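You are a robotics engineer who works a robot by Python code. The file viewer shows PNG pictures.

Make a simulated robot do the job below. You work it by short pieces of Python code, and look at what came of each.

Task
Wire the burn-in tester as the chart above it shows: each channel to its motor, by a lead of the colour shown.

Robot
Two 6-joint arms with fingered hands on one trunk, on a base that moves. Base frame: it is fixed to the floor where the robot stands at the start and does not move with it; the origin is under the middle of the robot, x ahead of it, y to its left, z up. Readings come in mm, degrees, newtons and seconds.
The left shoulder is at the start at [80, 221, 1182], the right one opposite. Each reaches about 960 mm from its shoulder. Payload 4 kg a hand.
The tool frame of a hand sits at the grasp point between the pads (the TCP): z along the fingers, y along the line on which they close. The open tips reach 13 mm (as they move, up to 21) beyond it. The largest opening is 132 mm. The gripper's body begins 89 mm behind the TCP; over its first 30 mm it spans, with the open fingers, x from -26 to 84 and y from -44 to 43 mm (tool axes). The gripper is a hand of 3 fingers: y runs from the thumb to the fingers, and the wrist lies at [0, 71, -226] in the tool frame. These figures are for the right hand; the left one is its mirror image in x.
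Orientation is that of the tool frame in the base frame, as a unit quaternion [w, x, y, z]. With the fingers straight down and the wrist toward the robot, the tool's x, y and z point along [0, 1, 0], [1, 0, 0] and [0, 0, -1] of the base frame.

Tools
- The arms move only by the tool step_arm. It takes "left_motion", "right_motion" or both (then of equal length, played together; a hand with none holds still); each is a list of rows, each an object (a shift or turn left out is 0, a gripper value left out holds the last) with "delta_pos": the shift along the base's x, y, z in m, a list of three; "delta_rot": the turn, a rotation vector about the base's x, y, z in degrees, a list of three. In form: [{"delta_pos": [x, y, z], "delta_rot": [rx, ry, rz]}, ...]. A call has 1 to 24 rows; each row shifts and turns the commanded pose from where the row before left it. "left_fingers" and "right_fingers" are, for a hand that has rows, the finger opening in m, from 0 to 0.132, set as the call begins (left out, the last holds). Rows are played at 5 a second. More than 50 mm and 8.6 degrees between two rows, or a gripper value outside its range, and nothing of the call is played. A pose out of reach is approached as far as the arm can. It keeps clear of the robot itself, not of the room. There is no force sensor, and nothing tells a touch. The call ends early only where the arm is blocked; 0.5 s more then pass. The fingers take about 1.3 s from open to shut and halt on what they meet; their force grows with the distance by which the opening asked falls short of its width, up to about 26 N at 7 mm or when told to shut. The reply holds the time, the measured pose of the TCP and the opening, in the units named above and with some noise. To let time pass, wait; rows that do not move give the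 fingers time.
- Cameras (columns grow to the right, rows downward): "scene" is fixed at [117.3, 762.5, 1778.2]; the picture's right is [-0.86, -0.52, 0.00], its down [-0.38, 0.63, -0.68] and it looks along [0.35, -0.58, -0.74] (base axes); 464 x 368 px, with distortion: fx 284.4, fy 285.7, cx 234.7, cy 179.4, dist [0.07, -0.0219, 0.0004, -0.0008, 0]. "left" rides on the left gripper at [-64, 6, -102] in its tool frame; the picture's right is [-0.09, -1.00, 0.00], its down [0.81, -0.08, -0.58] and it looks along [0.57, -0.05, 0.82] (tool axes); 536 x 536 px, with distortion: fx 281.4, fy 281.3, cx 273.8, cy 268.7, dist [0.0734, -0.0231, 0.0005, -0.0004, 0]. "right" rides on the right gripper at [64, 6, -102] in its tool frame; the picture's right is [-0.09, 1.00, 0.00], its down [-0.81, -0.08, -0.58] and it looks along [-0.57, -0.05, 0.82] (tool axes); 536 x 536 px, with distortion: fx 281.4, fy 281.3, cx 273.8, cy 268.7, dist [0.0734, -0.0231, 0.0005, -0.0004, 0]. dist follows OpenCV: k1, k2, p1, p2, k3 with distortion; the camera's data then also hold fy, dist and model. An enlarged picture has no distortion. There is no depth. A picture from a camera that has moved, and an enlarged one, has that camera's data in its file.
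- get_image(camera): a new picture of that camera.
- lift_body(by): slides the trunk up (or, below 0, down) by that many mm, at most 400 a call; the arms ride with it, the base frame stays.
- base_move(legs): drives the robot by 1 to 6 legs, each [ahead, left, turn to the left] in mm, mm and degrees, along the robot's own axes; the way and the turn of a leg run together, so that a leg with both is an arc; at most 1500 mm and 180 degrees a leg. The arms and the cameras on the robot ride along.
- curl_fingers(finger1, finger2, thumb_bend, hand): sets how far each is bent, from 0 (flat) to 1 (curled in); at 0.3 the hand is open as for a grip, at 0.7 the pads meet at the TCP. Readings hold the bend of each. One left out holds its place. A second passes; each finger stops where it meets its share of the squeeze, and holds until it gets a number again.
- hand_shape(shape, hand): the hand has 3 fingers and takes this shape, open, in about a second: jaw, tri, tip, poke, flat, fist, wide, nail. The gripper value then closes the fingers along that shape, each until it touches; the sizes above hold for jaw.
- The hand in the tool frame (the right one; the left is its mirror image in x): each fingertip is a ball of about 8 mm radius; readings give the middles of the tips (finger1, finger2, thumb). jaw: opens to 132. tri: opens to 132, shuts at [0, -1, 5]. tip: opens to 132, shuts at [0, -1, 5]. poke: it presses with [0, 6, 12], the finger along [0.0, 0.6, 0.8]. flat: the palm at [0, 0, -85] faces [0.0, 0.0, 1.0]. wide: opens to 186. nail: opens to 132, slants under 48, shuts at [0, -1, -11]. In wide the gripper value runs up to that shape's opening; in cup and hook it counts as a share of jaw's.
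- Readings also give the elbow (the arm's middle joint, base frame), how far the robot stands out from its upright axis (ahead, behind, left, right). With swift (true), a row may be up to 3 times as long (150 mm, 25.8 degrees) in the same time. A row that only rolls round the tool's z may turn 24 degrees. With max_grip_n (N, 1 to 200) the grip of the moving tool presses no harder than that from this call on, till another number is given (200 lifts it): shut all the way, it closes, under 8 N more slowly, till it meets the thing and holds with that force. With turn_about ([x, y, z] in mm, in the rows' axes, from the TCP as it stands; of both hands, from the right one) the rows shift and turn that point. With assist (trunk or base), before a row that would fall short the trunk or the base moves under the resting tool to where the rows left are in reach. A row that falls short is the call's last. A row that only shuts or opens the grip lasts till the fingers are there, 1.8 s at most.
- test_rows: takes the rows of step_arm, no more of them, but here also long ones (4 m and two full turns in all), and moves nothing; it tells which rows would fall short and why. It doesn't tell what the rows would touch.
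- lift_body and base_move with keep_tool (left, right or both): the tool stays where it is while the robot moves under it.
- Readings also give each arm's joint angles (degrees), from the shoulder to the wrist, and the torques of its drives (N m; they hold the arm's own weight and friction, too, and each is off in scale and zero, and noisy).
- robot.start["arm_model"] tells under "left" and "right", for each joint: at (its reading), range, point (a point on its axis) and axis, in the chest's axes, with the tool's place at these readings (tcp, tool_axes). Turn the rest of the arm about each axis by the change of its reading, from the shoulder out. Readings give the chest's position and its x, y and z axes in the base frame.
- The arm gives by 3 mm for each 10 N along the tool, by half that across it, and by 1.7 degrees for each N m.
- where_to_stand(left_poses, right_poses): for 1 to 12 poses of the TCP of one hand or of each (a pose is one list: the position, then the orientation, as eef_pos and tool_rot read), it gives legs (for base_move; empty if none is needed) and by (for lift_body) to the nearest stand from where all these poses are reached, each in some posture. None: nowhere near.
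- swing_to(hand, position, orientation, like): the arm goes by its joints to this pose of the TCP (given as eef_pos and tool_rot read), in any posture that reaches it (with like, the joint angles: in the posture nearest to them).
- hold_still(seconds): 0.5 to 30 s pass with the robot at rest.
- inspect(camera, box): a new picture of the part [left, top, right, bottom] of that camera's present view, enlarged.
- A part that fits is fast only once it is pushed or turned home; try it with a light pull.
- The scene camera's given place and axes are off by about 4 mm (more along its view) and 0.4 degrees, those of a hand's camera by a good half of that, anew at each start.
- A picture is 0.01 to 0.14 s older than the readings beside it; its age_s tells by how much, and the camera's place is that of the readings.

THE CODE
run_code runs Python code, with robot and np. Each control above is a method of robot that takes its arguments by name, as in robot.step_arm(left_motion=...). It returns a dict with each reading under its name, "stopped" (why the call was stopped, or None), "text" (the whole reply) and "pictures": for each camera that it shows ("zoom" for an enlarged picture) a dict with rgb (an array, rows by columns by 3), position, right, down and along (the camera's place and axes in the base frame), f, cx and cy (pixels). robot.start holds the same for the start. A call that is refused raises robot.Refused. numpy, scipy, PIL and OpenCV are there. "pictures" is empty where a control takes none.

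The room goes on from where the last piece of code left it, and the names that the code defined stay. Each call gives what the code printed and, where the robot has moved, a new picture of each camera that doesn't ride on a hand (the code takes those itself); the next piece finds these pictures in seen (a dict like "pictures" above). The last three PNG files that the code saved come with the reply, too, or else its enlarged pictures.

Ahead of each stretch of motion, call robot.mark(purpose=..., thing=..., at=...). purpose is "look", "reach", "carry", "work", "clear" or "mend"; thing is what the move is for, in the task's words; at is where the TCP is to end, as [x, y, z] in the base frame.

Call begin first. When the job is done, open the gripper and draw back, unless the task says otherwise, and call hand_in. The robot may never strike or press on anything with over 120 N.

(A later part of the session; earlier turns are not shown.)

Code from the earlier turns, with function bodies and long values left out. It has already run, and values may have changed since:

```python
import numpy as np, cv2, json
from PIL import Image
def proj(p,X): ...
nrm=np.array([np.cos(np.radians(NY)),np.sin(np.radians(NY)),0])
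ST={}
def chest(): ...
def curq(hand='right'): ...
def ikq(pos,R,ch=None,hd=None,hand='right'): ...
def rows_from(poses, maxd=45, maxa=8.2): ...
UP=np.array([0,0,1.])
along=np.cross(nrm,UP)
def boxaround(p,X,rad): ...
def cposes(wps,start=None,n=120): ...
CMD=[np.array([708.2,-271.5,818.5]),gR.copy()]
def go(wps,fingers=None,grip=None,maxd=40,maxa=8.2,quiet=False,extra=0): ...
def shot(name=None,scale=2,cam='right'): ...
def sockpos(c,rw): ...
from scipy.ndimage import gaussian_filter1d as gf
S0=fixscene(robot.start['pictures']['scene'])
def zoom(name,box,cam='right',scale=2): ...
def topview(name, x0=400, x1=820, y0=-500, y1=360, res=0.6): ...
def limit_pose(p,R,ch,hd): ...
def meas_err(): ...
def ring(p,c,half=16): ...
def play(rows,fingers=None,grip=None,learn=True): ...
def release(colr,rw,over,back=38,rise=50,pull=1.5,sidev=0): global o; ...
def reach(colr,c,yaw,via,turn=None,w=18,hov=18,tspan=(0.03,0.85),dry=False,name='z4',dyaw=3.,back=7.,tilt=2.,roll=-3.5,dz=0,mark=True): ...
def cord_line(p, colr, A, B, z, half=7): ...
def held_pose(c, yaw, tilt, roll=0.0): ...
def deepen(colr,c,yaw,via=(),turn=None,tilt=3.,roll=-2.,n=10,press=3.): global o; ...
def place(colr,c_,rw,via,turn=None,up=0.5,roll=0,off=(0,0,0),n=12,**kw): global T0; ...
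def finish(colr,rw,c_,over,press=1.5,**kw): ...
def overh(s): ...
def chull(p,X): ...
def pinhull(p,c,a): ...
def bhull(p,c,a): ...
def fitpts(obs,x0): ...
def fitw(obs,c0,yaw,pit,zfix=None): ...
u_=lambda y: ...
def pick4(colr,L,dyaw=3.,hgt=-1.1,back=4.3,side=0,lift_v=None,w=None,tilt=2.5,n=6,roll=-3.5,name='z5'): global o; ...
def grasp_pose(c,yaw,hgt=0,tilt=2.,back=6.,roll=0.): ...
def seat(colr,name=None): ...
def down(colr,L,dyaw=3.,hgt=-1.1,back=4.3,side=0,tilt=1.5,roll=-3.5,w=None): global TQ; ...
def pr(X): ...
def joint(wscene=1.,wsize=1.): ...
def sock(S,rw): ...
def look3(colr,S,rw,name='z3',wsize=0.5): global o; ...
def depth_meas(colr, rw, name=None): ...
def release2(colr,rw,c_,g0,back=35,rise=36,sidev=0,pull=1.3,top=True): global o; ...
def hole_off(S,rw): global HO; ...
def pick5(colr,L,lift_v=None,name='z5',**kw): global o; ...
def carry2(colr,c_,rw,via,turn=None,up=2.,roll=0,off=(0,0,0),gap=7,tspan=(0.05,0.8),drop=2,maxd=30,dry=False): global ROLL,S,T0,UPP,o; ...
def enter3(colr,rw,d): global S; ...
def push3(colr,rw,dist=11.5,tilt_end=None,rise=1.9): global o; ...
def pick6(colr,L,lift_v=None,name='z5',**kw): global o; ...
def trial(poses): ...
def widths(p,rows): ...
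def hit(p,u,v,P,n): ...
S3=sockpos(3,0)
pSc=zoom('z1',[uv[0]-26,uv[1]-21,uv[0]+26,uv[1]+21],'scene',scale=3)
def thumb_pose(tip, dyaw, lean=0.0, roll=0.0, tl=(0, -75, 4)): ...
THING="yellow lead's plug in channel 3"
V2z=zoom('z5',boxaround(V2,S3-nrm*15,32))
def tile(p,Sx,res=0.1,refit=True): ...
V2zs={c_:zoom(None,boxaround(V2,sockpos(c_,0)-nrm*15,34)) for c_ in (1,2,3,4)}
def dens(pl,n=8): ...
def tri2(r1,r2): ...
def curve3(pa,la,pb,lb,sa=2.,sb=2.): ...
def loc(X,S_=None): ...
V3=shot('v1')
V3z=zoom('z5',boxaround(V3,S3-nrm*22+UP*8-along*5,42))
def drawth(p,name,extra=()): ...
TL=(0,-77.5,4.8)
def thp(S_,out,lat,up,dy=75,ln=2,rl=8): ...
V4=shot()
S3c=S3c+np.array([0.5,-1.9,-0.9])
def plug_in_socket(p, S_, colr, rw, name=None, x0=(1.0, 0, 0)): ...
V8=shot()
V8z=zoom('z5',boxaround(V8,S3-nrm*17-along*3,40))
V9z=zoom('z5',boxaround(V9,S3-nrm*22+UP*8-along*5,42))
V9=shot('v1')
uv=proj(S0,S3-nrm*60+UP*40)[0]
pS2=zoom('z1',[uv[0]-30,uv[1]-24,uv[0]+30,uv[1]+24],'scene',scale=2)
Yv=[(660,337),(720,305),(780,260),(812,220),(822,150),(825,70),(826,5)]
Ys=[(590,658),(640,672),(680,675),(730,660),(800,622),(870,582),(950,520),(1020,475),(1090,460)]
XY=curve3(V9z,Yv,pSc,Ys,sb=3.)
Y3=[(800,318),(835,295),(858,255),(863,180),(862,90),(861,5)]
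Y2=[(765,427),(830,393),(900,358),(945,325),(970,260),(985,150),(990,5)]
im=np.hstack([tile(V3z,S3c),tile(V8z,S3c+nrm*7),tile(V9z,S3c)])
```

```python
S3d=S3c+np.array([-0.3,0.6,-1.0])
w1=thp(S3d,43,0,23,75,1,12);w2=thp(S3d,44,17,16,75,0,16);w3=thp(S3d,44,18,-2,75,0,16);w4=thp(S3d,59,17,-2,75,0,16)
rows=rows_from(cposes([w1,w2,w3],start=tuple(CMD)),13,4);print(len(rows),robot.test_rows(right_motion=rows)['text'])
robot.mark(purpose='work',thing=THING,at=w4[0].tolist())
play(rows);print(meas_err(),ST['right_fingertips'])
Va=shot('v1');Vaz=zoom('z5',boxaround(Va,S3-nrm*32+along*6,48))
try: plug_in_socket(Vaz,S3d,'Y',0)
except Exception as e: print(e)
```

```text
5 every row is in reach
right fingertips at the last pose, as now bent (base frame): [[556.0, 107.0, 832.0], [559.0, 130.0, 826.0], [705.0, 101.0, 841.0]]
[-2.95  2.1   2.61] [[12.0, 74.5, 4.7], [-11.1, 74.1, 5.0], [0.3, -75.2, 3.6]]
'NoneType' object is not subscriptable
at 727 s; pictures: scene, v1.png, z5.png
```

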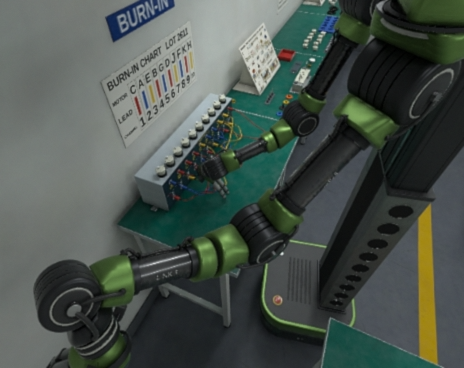

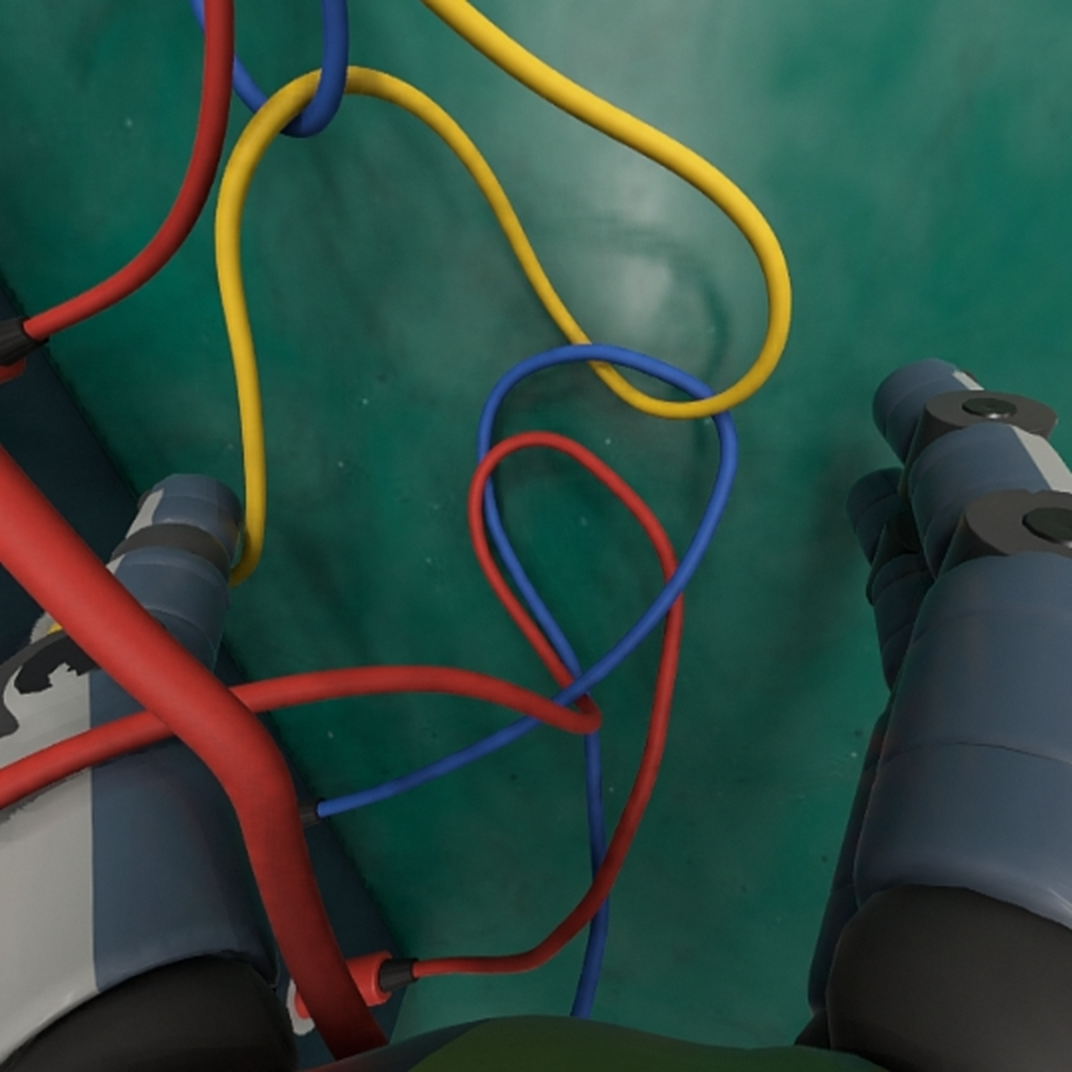

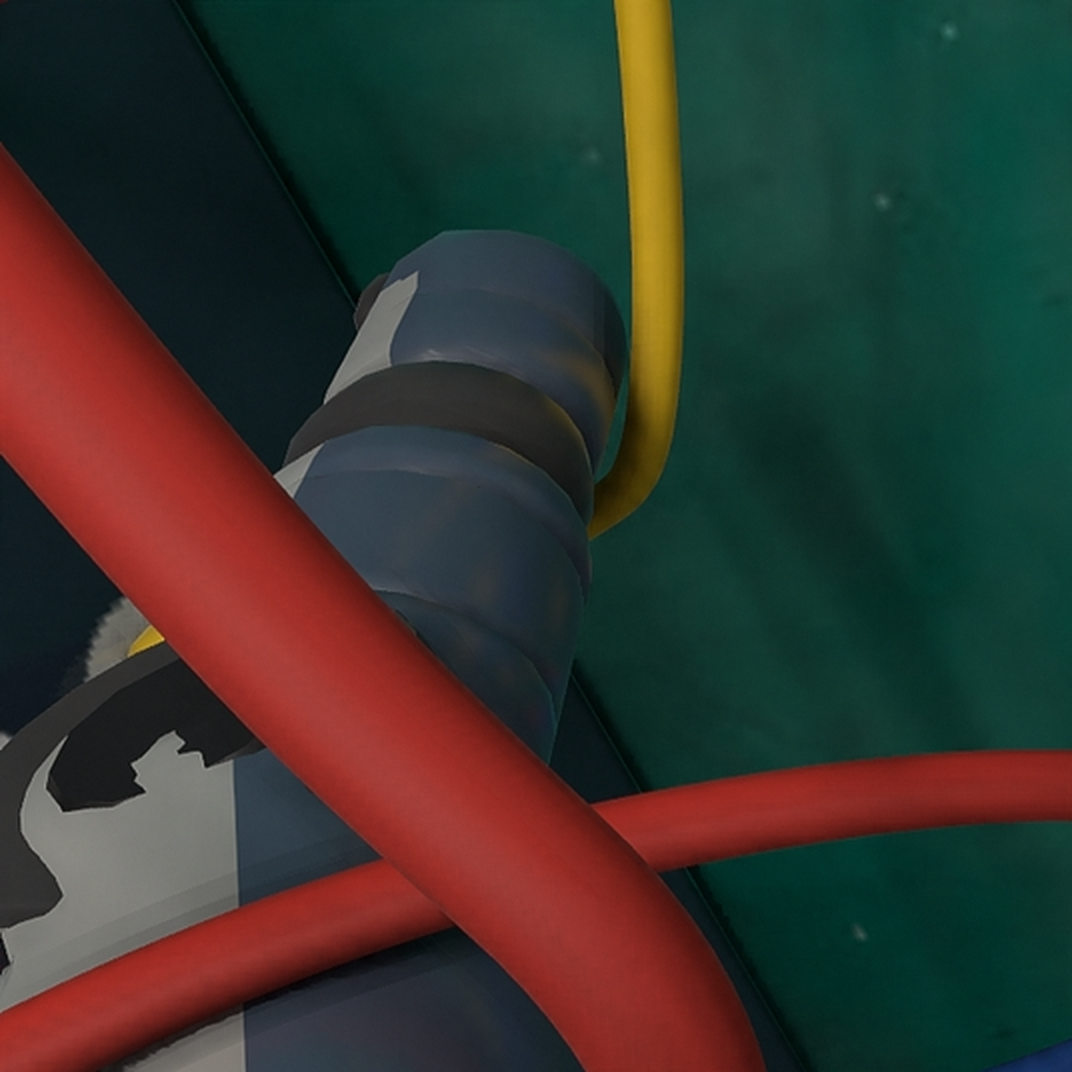

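```python
uv=proj(S0,S3-nrm*25)[0];bx=[uv[0]-39,uv[1]-31,uv[0]+39,uv[1]+31]
def sctile(p,Sx):
    gs=np.arange(-24,24,0.125);gt=np.arange(-16,70,0.125)
    X=Sx[None,None,:]+gs[None,:,None]*along-gt[:,None,None]*nrm
    w=proj(p,X.reshape(-1,3)).reshape(len(gt),len(gs),2).astype(np.float32);return cv2.remap(p['rgb'],w[...,0],w[...,1],cv2.INTER_CUBIC)
Sa=zoom(None,bx,'scene')
w4=thp(S3d,61,17,-3.5,75,0,16)
go([w4],maxd=6,extra=1)
Sb=zoom(None,bx,'scene');Image.fromarray(np.hstack([sctile(pS2,S3),sctile(Sa,S3),sctile(Sb,S3)])).save('chk0.png')
Vb=shot('v1');Vbz=zoom('z5',boxaround(Vb,S3-nrm*32+along*6,48))
```

```text
t 728.0 cmd [616.16 108.54 836.09] meas-cmd [-1.46  1.86  0.41] [-0.16  0.    0.19] w 132.1
at 728 s; pictures: scene, chk0.png, v1.png, z5.png
```

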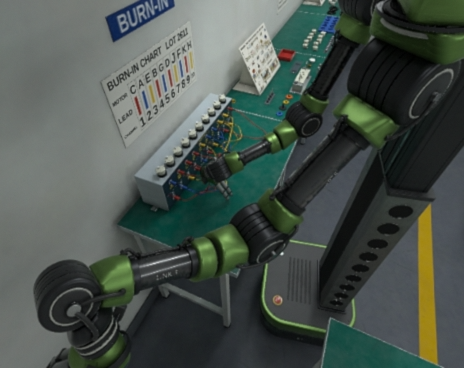

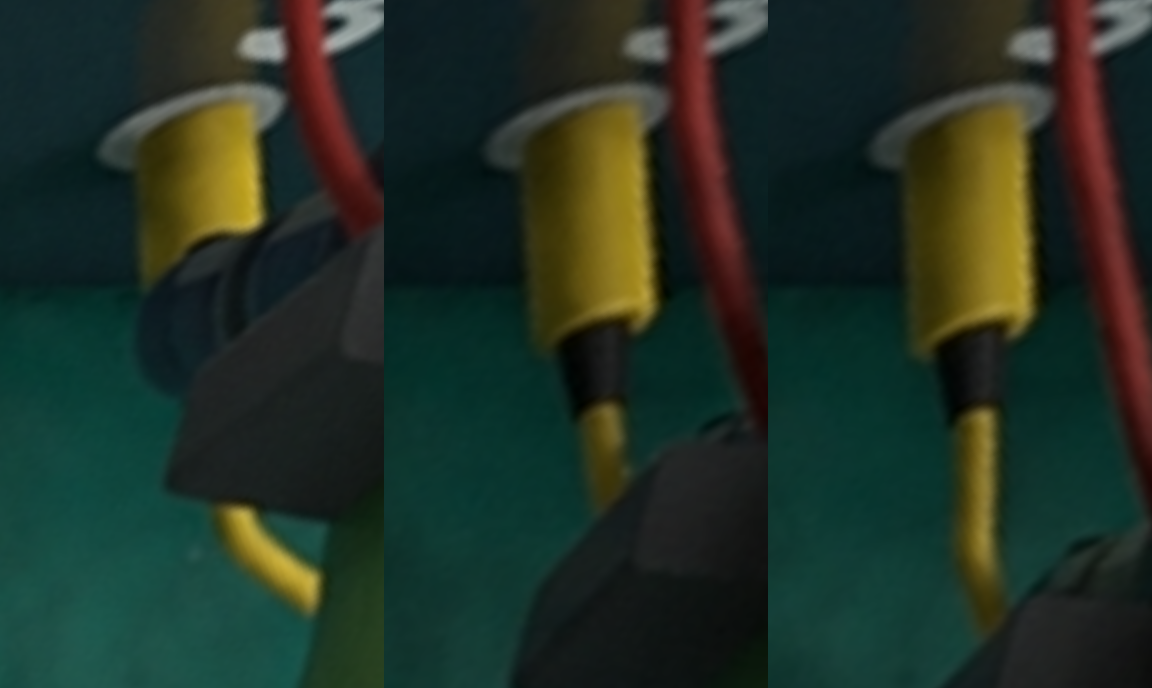

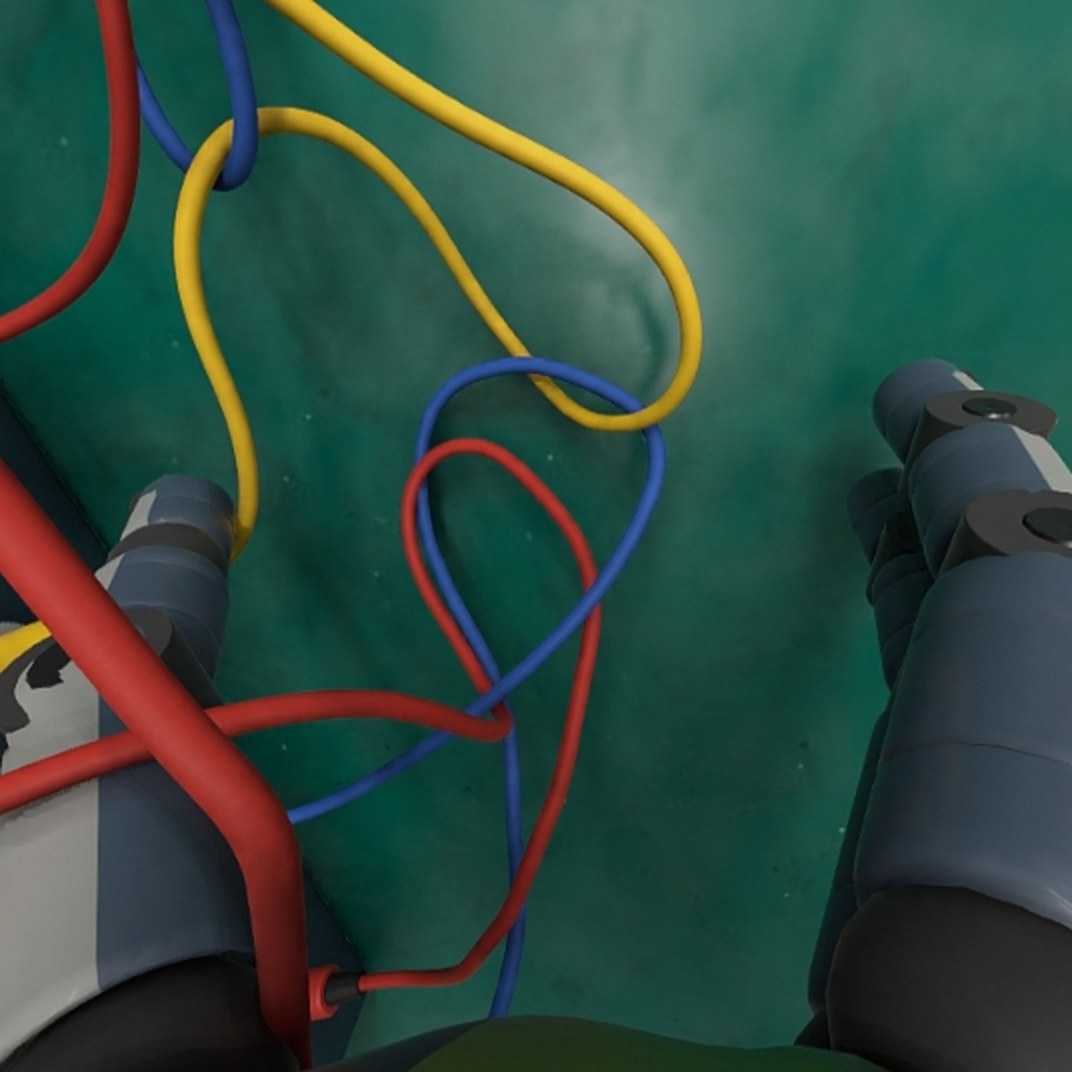

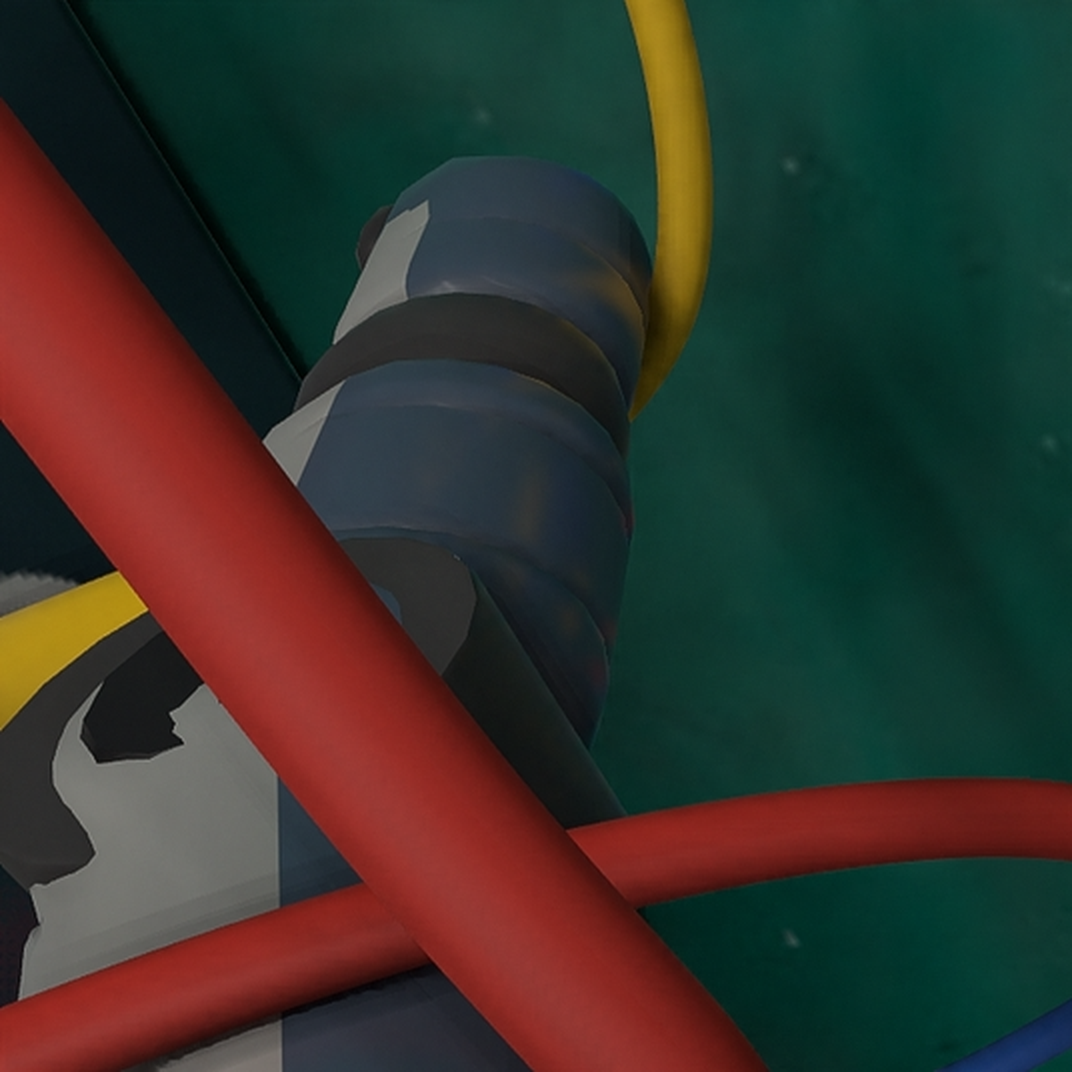

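```python
def avgtile(Sx,n=5):
    uv=proj(S0,Sx-nrm*25)[0];bx=[uv[0]-39,uv[1]-31,uv[0]+39,uv[1]+31]
    return np.mean([sctile(zoom(None,bx,'scene'),Sx).astype(np.float32) for _ in range(n)],0)
ta=sctile(Sa,S3).astype(np.float32);tb=avgtile(S3)
def shift(a,b,box):
    x0,y0,x1,y1=box;A=cv2.GaussianBlur(a.mean(2),(0,0),2);B=cv2.GaussianBlur(b.mean(2),(0,0),2)
    m=cv2.matchTemplate(B[y0-16:y1+16,x0-16:x1+16],A[y0:y1,x0:x1],cv2.TM_CCOEFF_NORMED);j,i=np.unravel_index(np.argmax(m),m.shape);return (i-16)/8,(j-16)/8,round(float(m.max()),3)
def prof(t,x0,x1,y0,y1):
    v=gf((t[y0:y1,x0:x1,0]-t[y0:y1,x0:x1,2]).mean(1),2);g=np.gradient(v);return (y0+np.argmax(g))/8-16,(y0+np.argmin(g))/8-16
print('ring',shift(ta,tb,(90,70,150,180)),'rear',shift(ta,tb,(140,280,285,420)))
print('front/rear edge',prof(ta,185,215,80,370),prof(tb,185,215,80,370))
print(ST['right_fingertips'],ST['right_bend'])
Image.fromarray(cv2.resize(np.hstack([ta[:470],tb[:470]]).clip(0,255).astype(np.uint8),None,fx=1.8,fy=1.8,interpolation=cv2.INTER_CUBIC)).save('chk0.png')
```

```text
ring (np.float64(0.0), np.float64(0.125), 0.994) rear (np.float64(-0.875), np.float64(0.5), 0.99)
front/rear edge (np.float64(-2.375), np.float64(24.875)) (np.float64(-2.125), np.float64(25.125))
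[[12.0, 74.5, 4.7], [-11.1, 74.1, 5.0], [-0.3, -76.0, 3.7]] [0.3, 0.3, 0.26]
at 728 s; pictures: chk0.png
```

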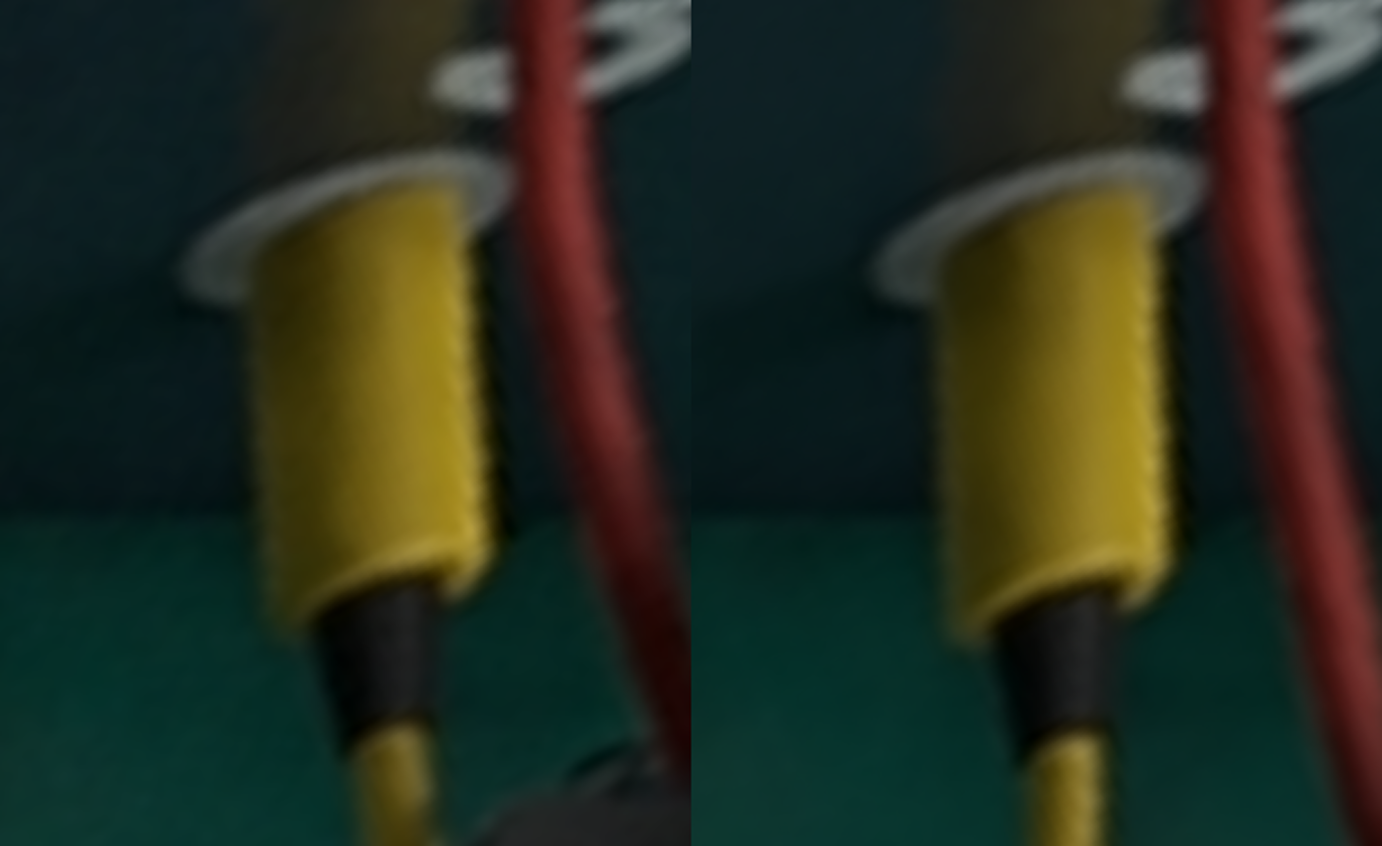

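```python
Pe,Re=thp(S3d,48,-28,150,75,2,10)
robot.mark(purpose='clear',thing=THING,at=Pe.tolist())
go([thp(S3d,53,13,12,75,0,16),thp(S3d,46,-10,45,75,1,13),thp(S3d,44,-25,80,75,2,10)],maxd=20)
Vc=shot('v1')
uv=proj(S0,S3-nrm*60+UP*40)[0];zoom('z1',[uv[0]-30,uv[1]-24,uv[0]+30,uv[1]+24],'scene',scale=2);
```

```text
t 729.6 cmd [627.4  151.93 919.17] meas-cmd [-4.5   1.57  2.13] [-0.24  0.14  0.21] w 131.0
at 730 s; pictures: scene, v1.png, z1.png
```

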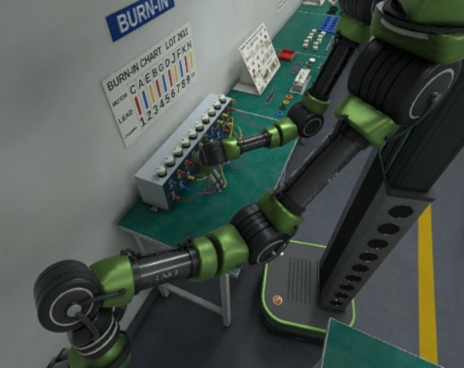

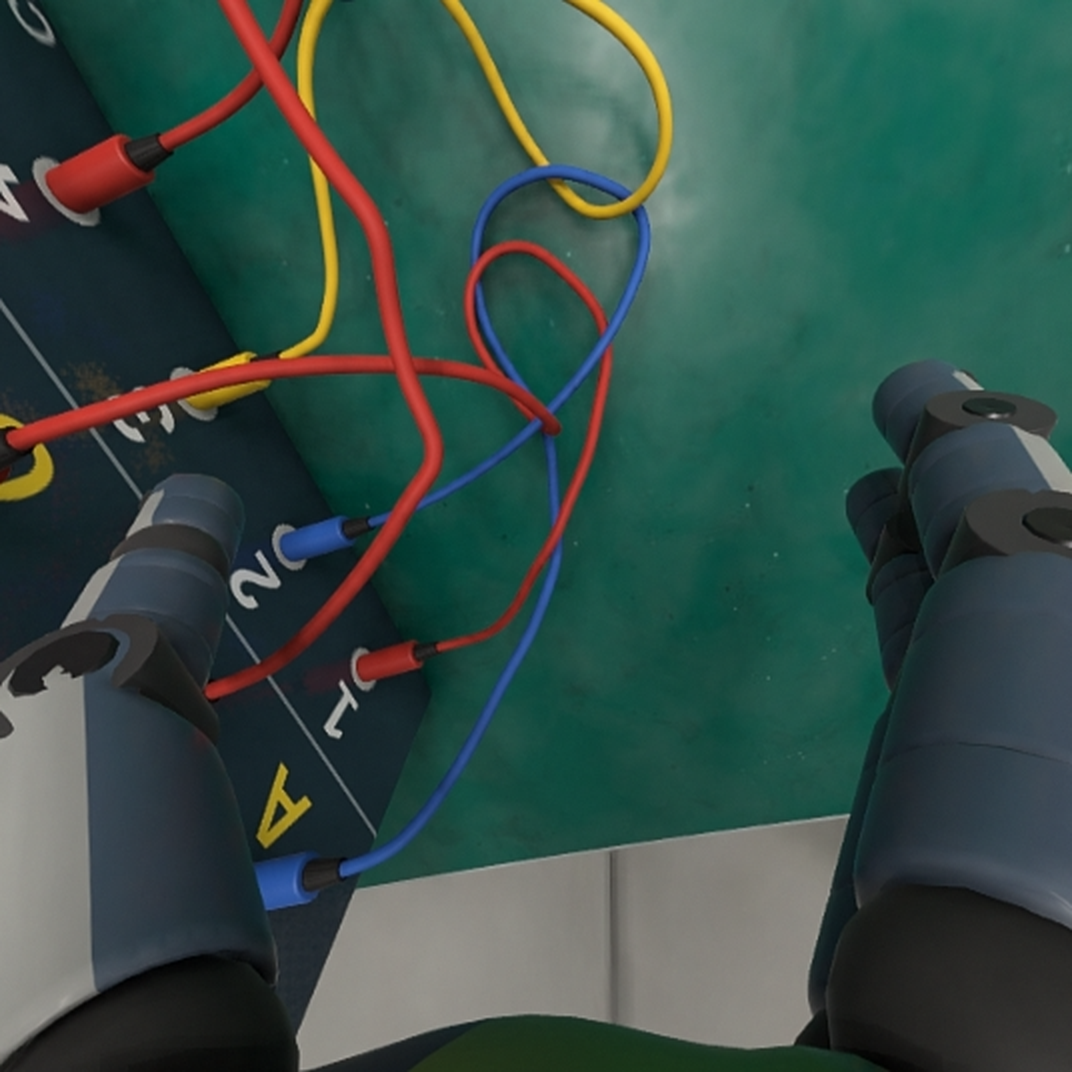

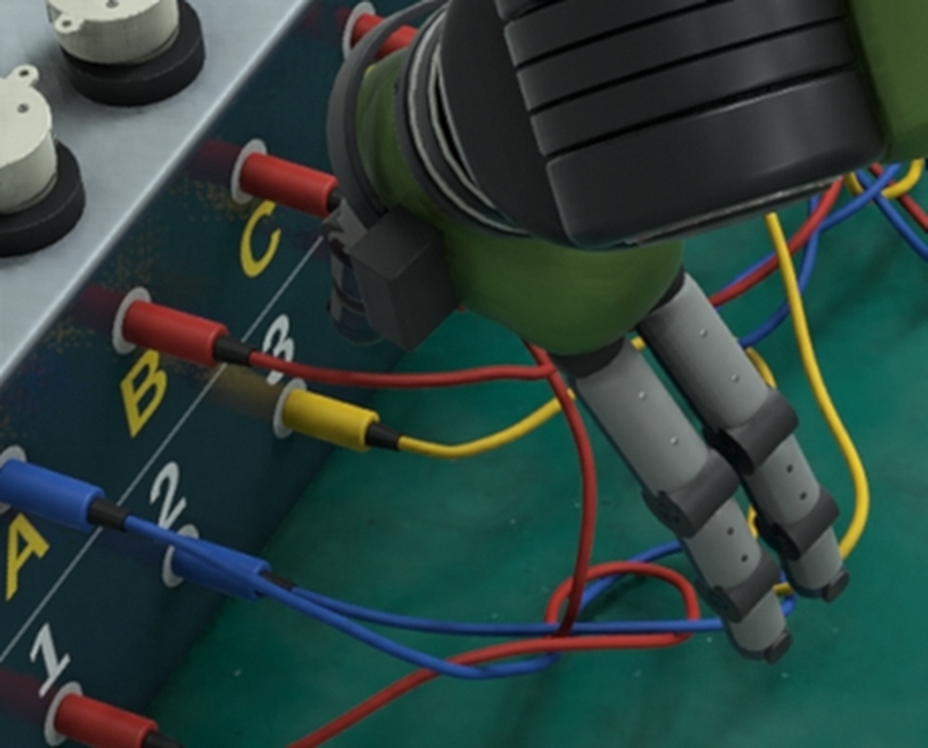

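```python
tc=avgtile(S3)
print('ring',shift(ta,tc,(90,70,150,180)),'rear',shift(ta,tc,(140,280,285,420)),prof(tc,185,215,80,370))
for Pf,Rf in [(np.array([540,60,1060.]),Re),(np.array([545,-20,1060.]),thumb_pose(S3,45,0,0)[1])]:
    rowsF=rows_from(cposes([(Pe,Re),(Pf,Rf)],start=tuple(CMD)),36,8);print(len(rowsF),ikq(Pf,Rf,*chest()).round(0),robot.test_rows(right_motion=rowsF)['text'])
```

```text
ring (np.float64(-0.125), np.float64(0.0), 0.994) rear (np.float64(-1.5), np.float64(0.5), 0.984) (np.float64(-2.25), np.float64(24.75))
7 [ -36.   -4.  120.  -43.  -97. -133.] every row is in reach
right fingertips at the last pose, as now bent (base frame): [[463.0, 57.0, 1052.0], [466.0, 81.0, 1049.0], [612.0, 52.0, 1063.0]]
9 [ -22.  -10.  127.  -41. -105. -116.] every row is in reach
right fingertips at the last pose, as now bent (base frame): [[476.0, 16.0, 1056.0], [491.0, 35.0, 1056.0], [602.0, -64.0, 1057.0]]
at 730 s; pictures: scene, 3264_zoom.png, 3265_zoom.png, 3266_zoom.png
```

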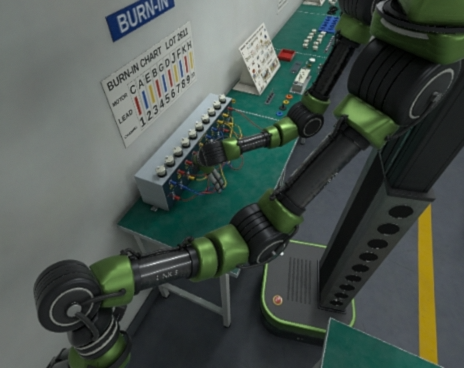

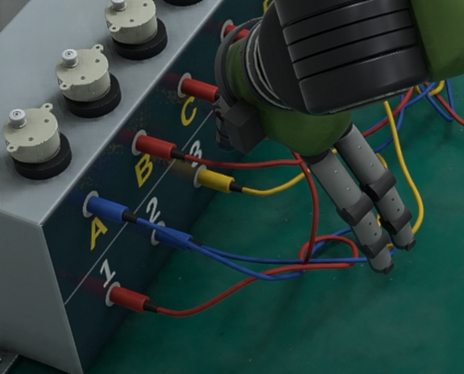

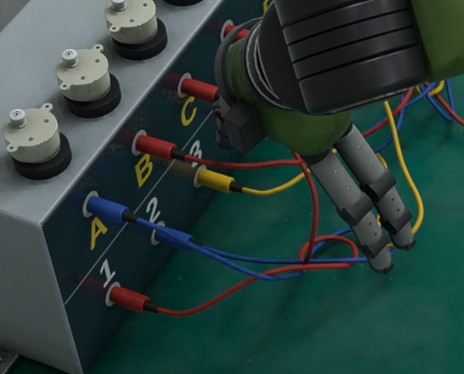

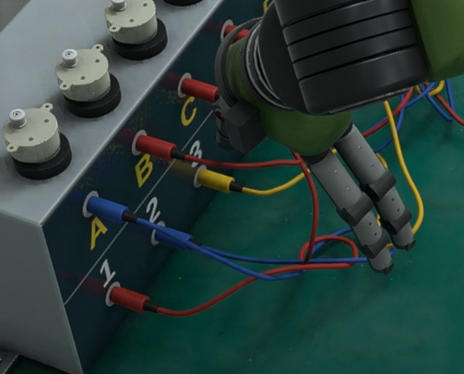

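```python
t0=sctile(pSc,S3).astype(np.float32)
print('ring',shift(t0,tc,(90,70,150,180)),'rear',shift(t0,tc,(140,280,270,420)),prof(t0,185,215,80,370),prof(tc,185,215,80,370))
Vc=shot();Vcz={c_:zoom(None,boxaround(Vc,sockpos(c_,0)-nrm*17,34)) for c_ in (1,2,3,4)}
ims=[tile(Vcz[c_],sockpos(c_,0)) for c_ in (1,2,3,4)]+[tile(V2zs[3],S3)]
Image.fromarray(cv2.resize(np.hstack(ims),None,fx=1.15,fy=1.15,interpolation=cv2.INTER_CUBIC)).save('chk1.png')
Image.fromarray(cv2.resize(np.hstack([t0[:470],ta[:470],tc[:470]]).clip(0,255).astype(np.uint8),None,fx=1.3,fy=1.3,interpolation=cv2.INTER_CUBIC)).save('chk0.png')
print(loc(Vc['position']))
```

```text
ring (np.float64(0.0), np.float64(-0.125), 0.981) rear (np.float64(1.0), np.float64(-1.25), 0.99) (np.float64(-1.5), np.float64(25.5)) (np.float64(-2.25), np.float64(24.75))
(array([ 0.6, -4.7,  4.5]), np.float64(9.15), 496)
(array([ 0.5, -3.6,  4.5]), np.float64(9.11), 466)
(array([ 0.2, -1.6,  4.8]), np.float64(8.62), 256)
(array([ 0.1, -0.6,  4.6]), np.float64(8.99), 476)
(array([-0. ,  0.4,  3.1]), np.float64(8.68), 200)
[[143.  -3. 189.]]
at 730 s; pictures: chk1.png, chk0.png
```

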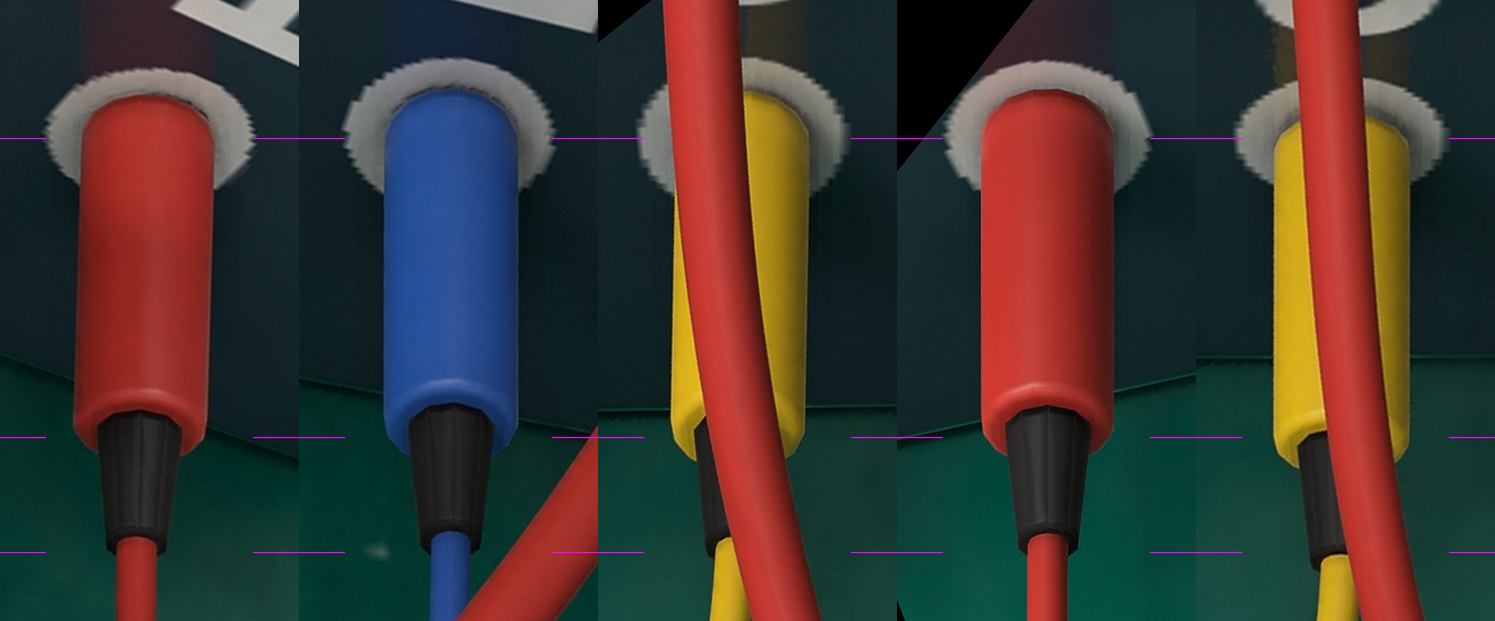

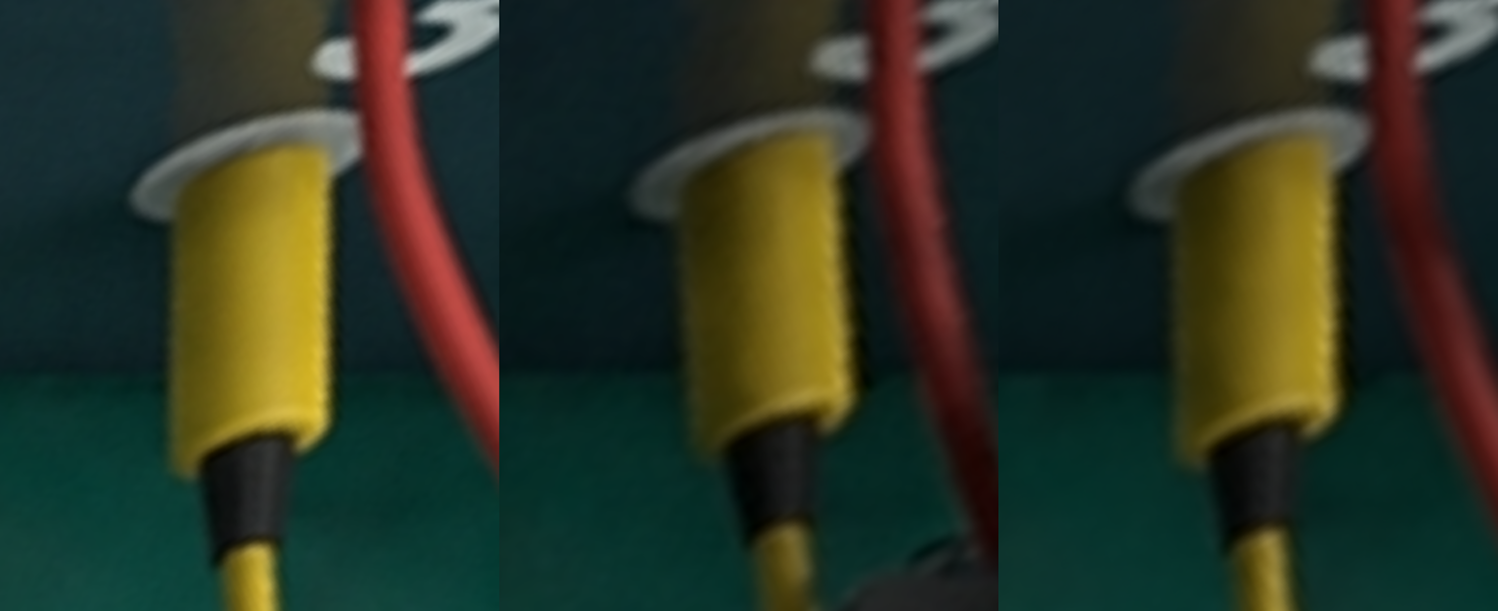

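```python
Pf,Rf=np.array([600,-5,1030.]),thumb_pose(S3,50,0,0)[1]
rowsF=rows_from(cposes([(Pe,Re),(Pf,Rf)],start=tuple(CMD)),36,8);print(len(rowsF),robot.test_rows(right_motion=rowsF)['text'][:30])
robot.mark(purpose='clear',thing=THING,at=Pf.tolist())
play(rowsF);print(CMD[0],meas_err(),curq().round(0))
Vd=shot('v1');Vdz={}
for rw in (0,1):
    for c_ in range(1,9):
        uv=proj(Vd,sockpos(c_,rw)-nrm*15)[0]
        if 25<uv.min() and uv.max()<511: Vdz[(c_,rw)]=zoom(None,boxaround(Vd,sockpos(c_,rw)-nrm*15,36))
print(list(Vdz))
COL={(1,0):'R',(2,0):'B',(3,0):'Y',(4,0):'R',(5,0):'B',(6,0):'R',(7,0):'Y',(8,0):'B'}
Image.fromarray(np.hstack([tile(Vdz[(c_,0)],sockpos(c_,0)) for c_ in range(2,8) if (c_,0) in Vdz])).save('chk0.png')
```

```text
8 every row is in reach
right fi
[ 600.   -5. 1030.] [-2.69  1.03  2.54] [ -18.   -4.  117.  -38.  -96. -119.]
[(1, 0), (2, 0), (3, 0), (4, 0), (5, 0), (6, 0), (7, 0), (1, 1), (2, 1), (3, 1), (4, 1), (5, 1), (6, 1)]
(array([ 0.6, -4.2,  3.5]), np.float64(9.26), 420)
(array([ 0.5, -3.4,  3.2]), np.float64(9.36), 359)
(array([ 0.3, -2.6,  3. ]), np.float64(9.14), 488)
(array([ 0.3, -1.9,  2.6]), np.float64(9.09), 429)
(array([ 0.2, -1.2,  2.3]), np.float64(9.11), 441)
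(array([ 0.1, -0.5,  1.9]), np.float64(9.15), 401)
at 732 s; pictures: scene, v1.png, chk0.png
```

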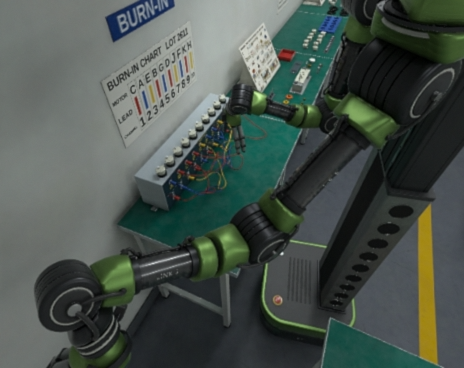

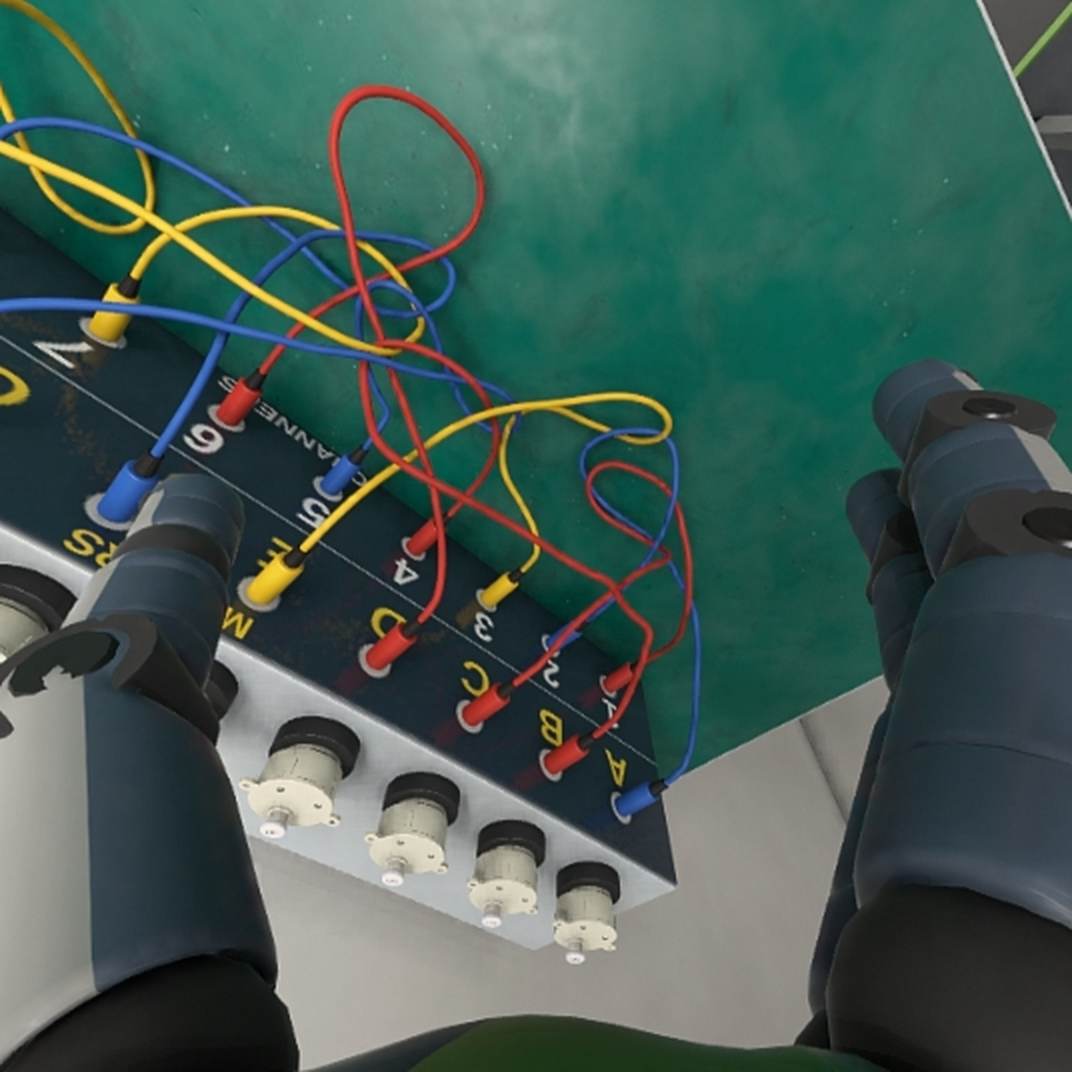

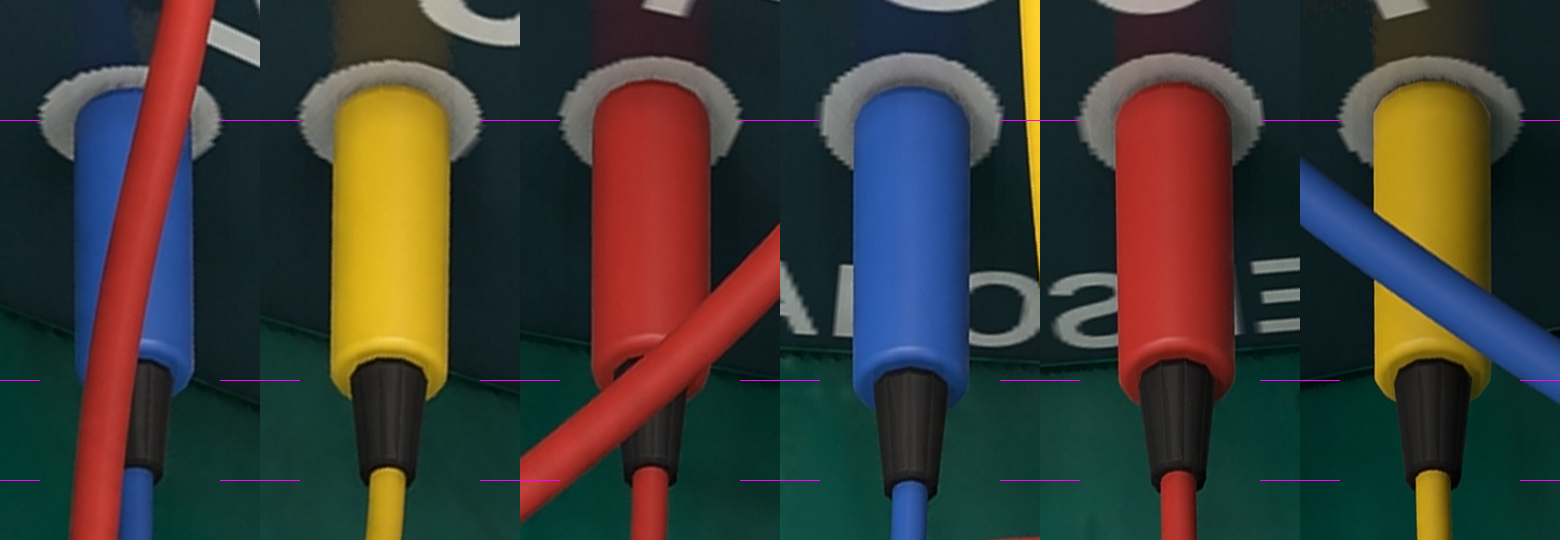

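```python
Pg=np.array([520,-130,1075.]);Rg=limit_pose(Pg,thumb_pose(S3,25,0,0)[1],*chest())[1]
rowsG=rows_from(cposes([(Pg,Rg)],start=tuple(CMD)),36,8);tx=robot.test_rows(right_motion=rowsG)['text'];print(len(rowsG),tx,ikq(Pg,Rg,*chest()).round(0))
assert tx.startswith('every row')
robot.mark(purpose='clear',thing=THING,at=Pg.tolist())
play(rowsG);print(CMD[0],meas_err(),ST['right_gripper_width'])
topview('top',x0=480,x1=960,y0=-560,y1=300,res=0.56)
tl={(c_,rw):avgtile(sockpos(c_,rw),2)[:500,60:324] for rw in (0,1) for c_ in range(1,11)}
im=np.vstack([np.hstack([tl[(c_,rw)] for c_ in range(1,11)]) for rw in (1,0)]).clip(0,255).astype(np.uint8)
Image.fromarray(cv2.resize(im,None,fx=0.6,fy=0.6,interpolation=cv2.INTER_AREA)).save('chk0.png')
zoom('z1',[90,35,210,155],'scene',scale=2);
```

```text
5 every row is in reach
right fingertips at the last pose, as now bent (base frame): [[467.0, -73.0, 1071.0], [488.0, -60.0, 1071.0], [558.0, -192.0, 1072.0]] [  -6.  -18.  137.  -42. -109. -114.]
[ 520. -130. 1075.] [-1.7   0.55 -1.66] 131.0
at 734 s; pictures: scene, top.png, chk0.png, z1.png
```

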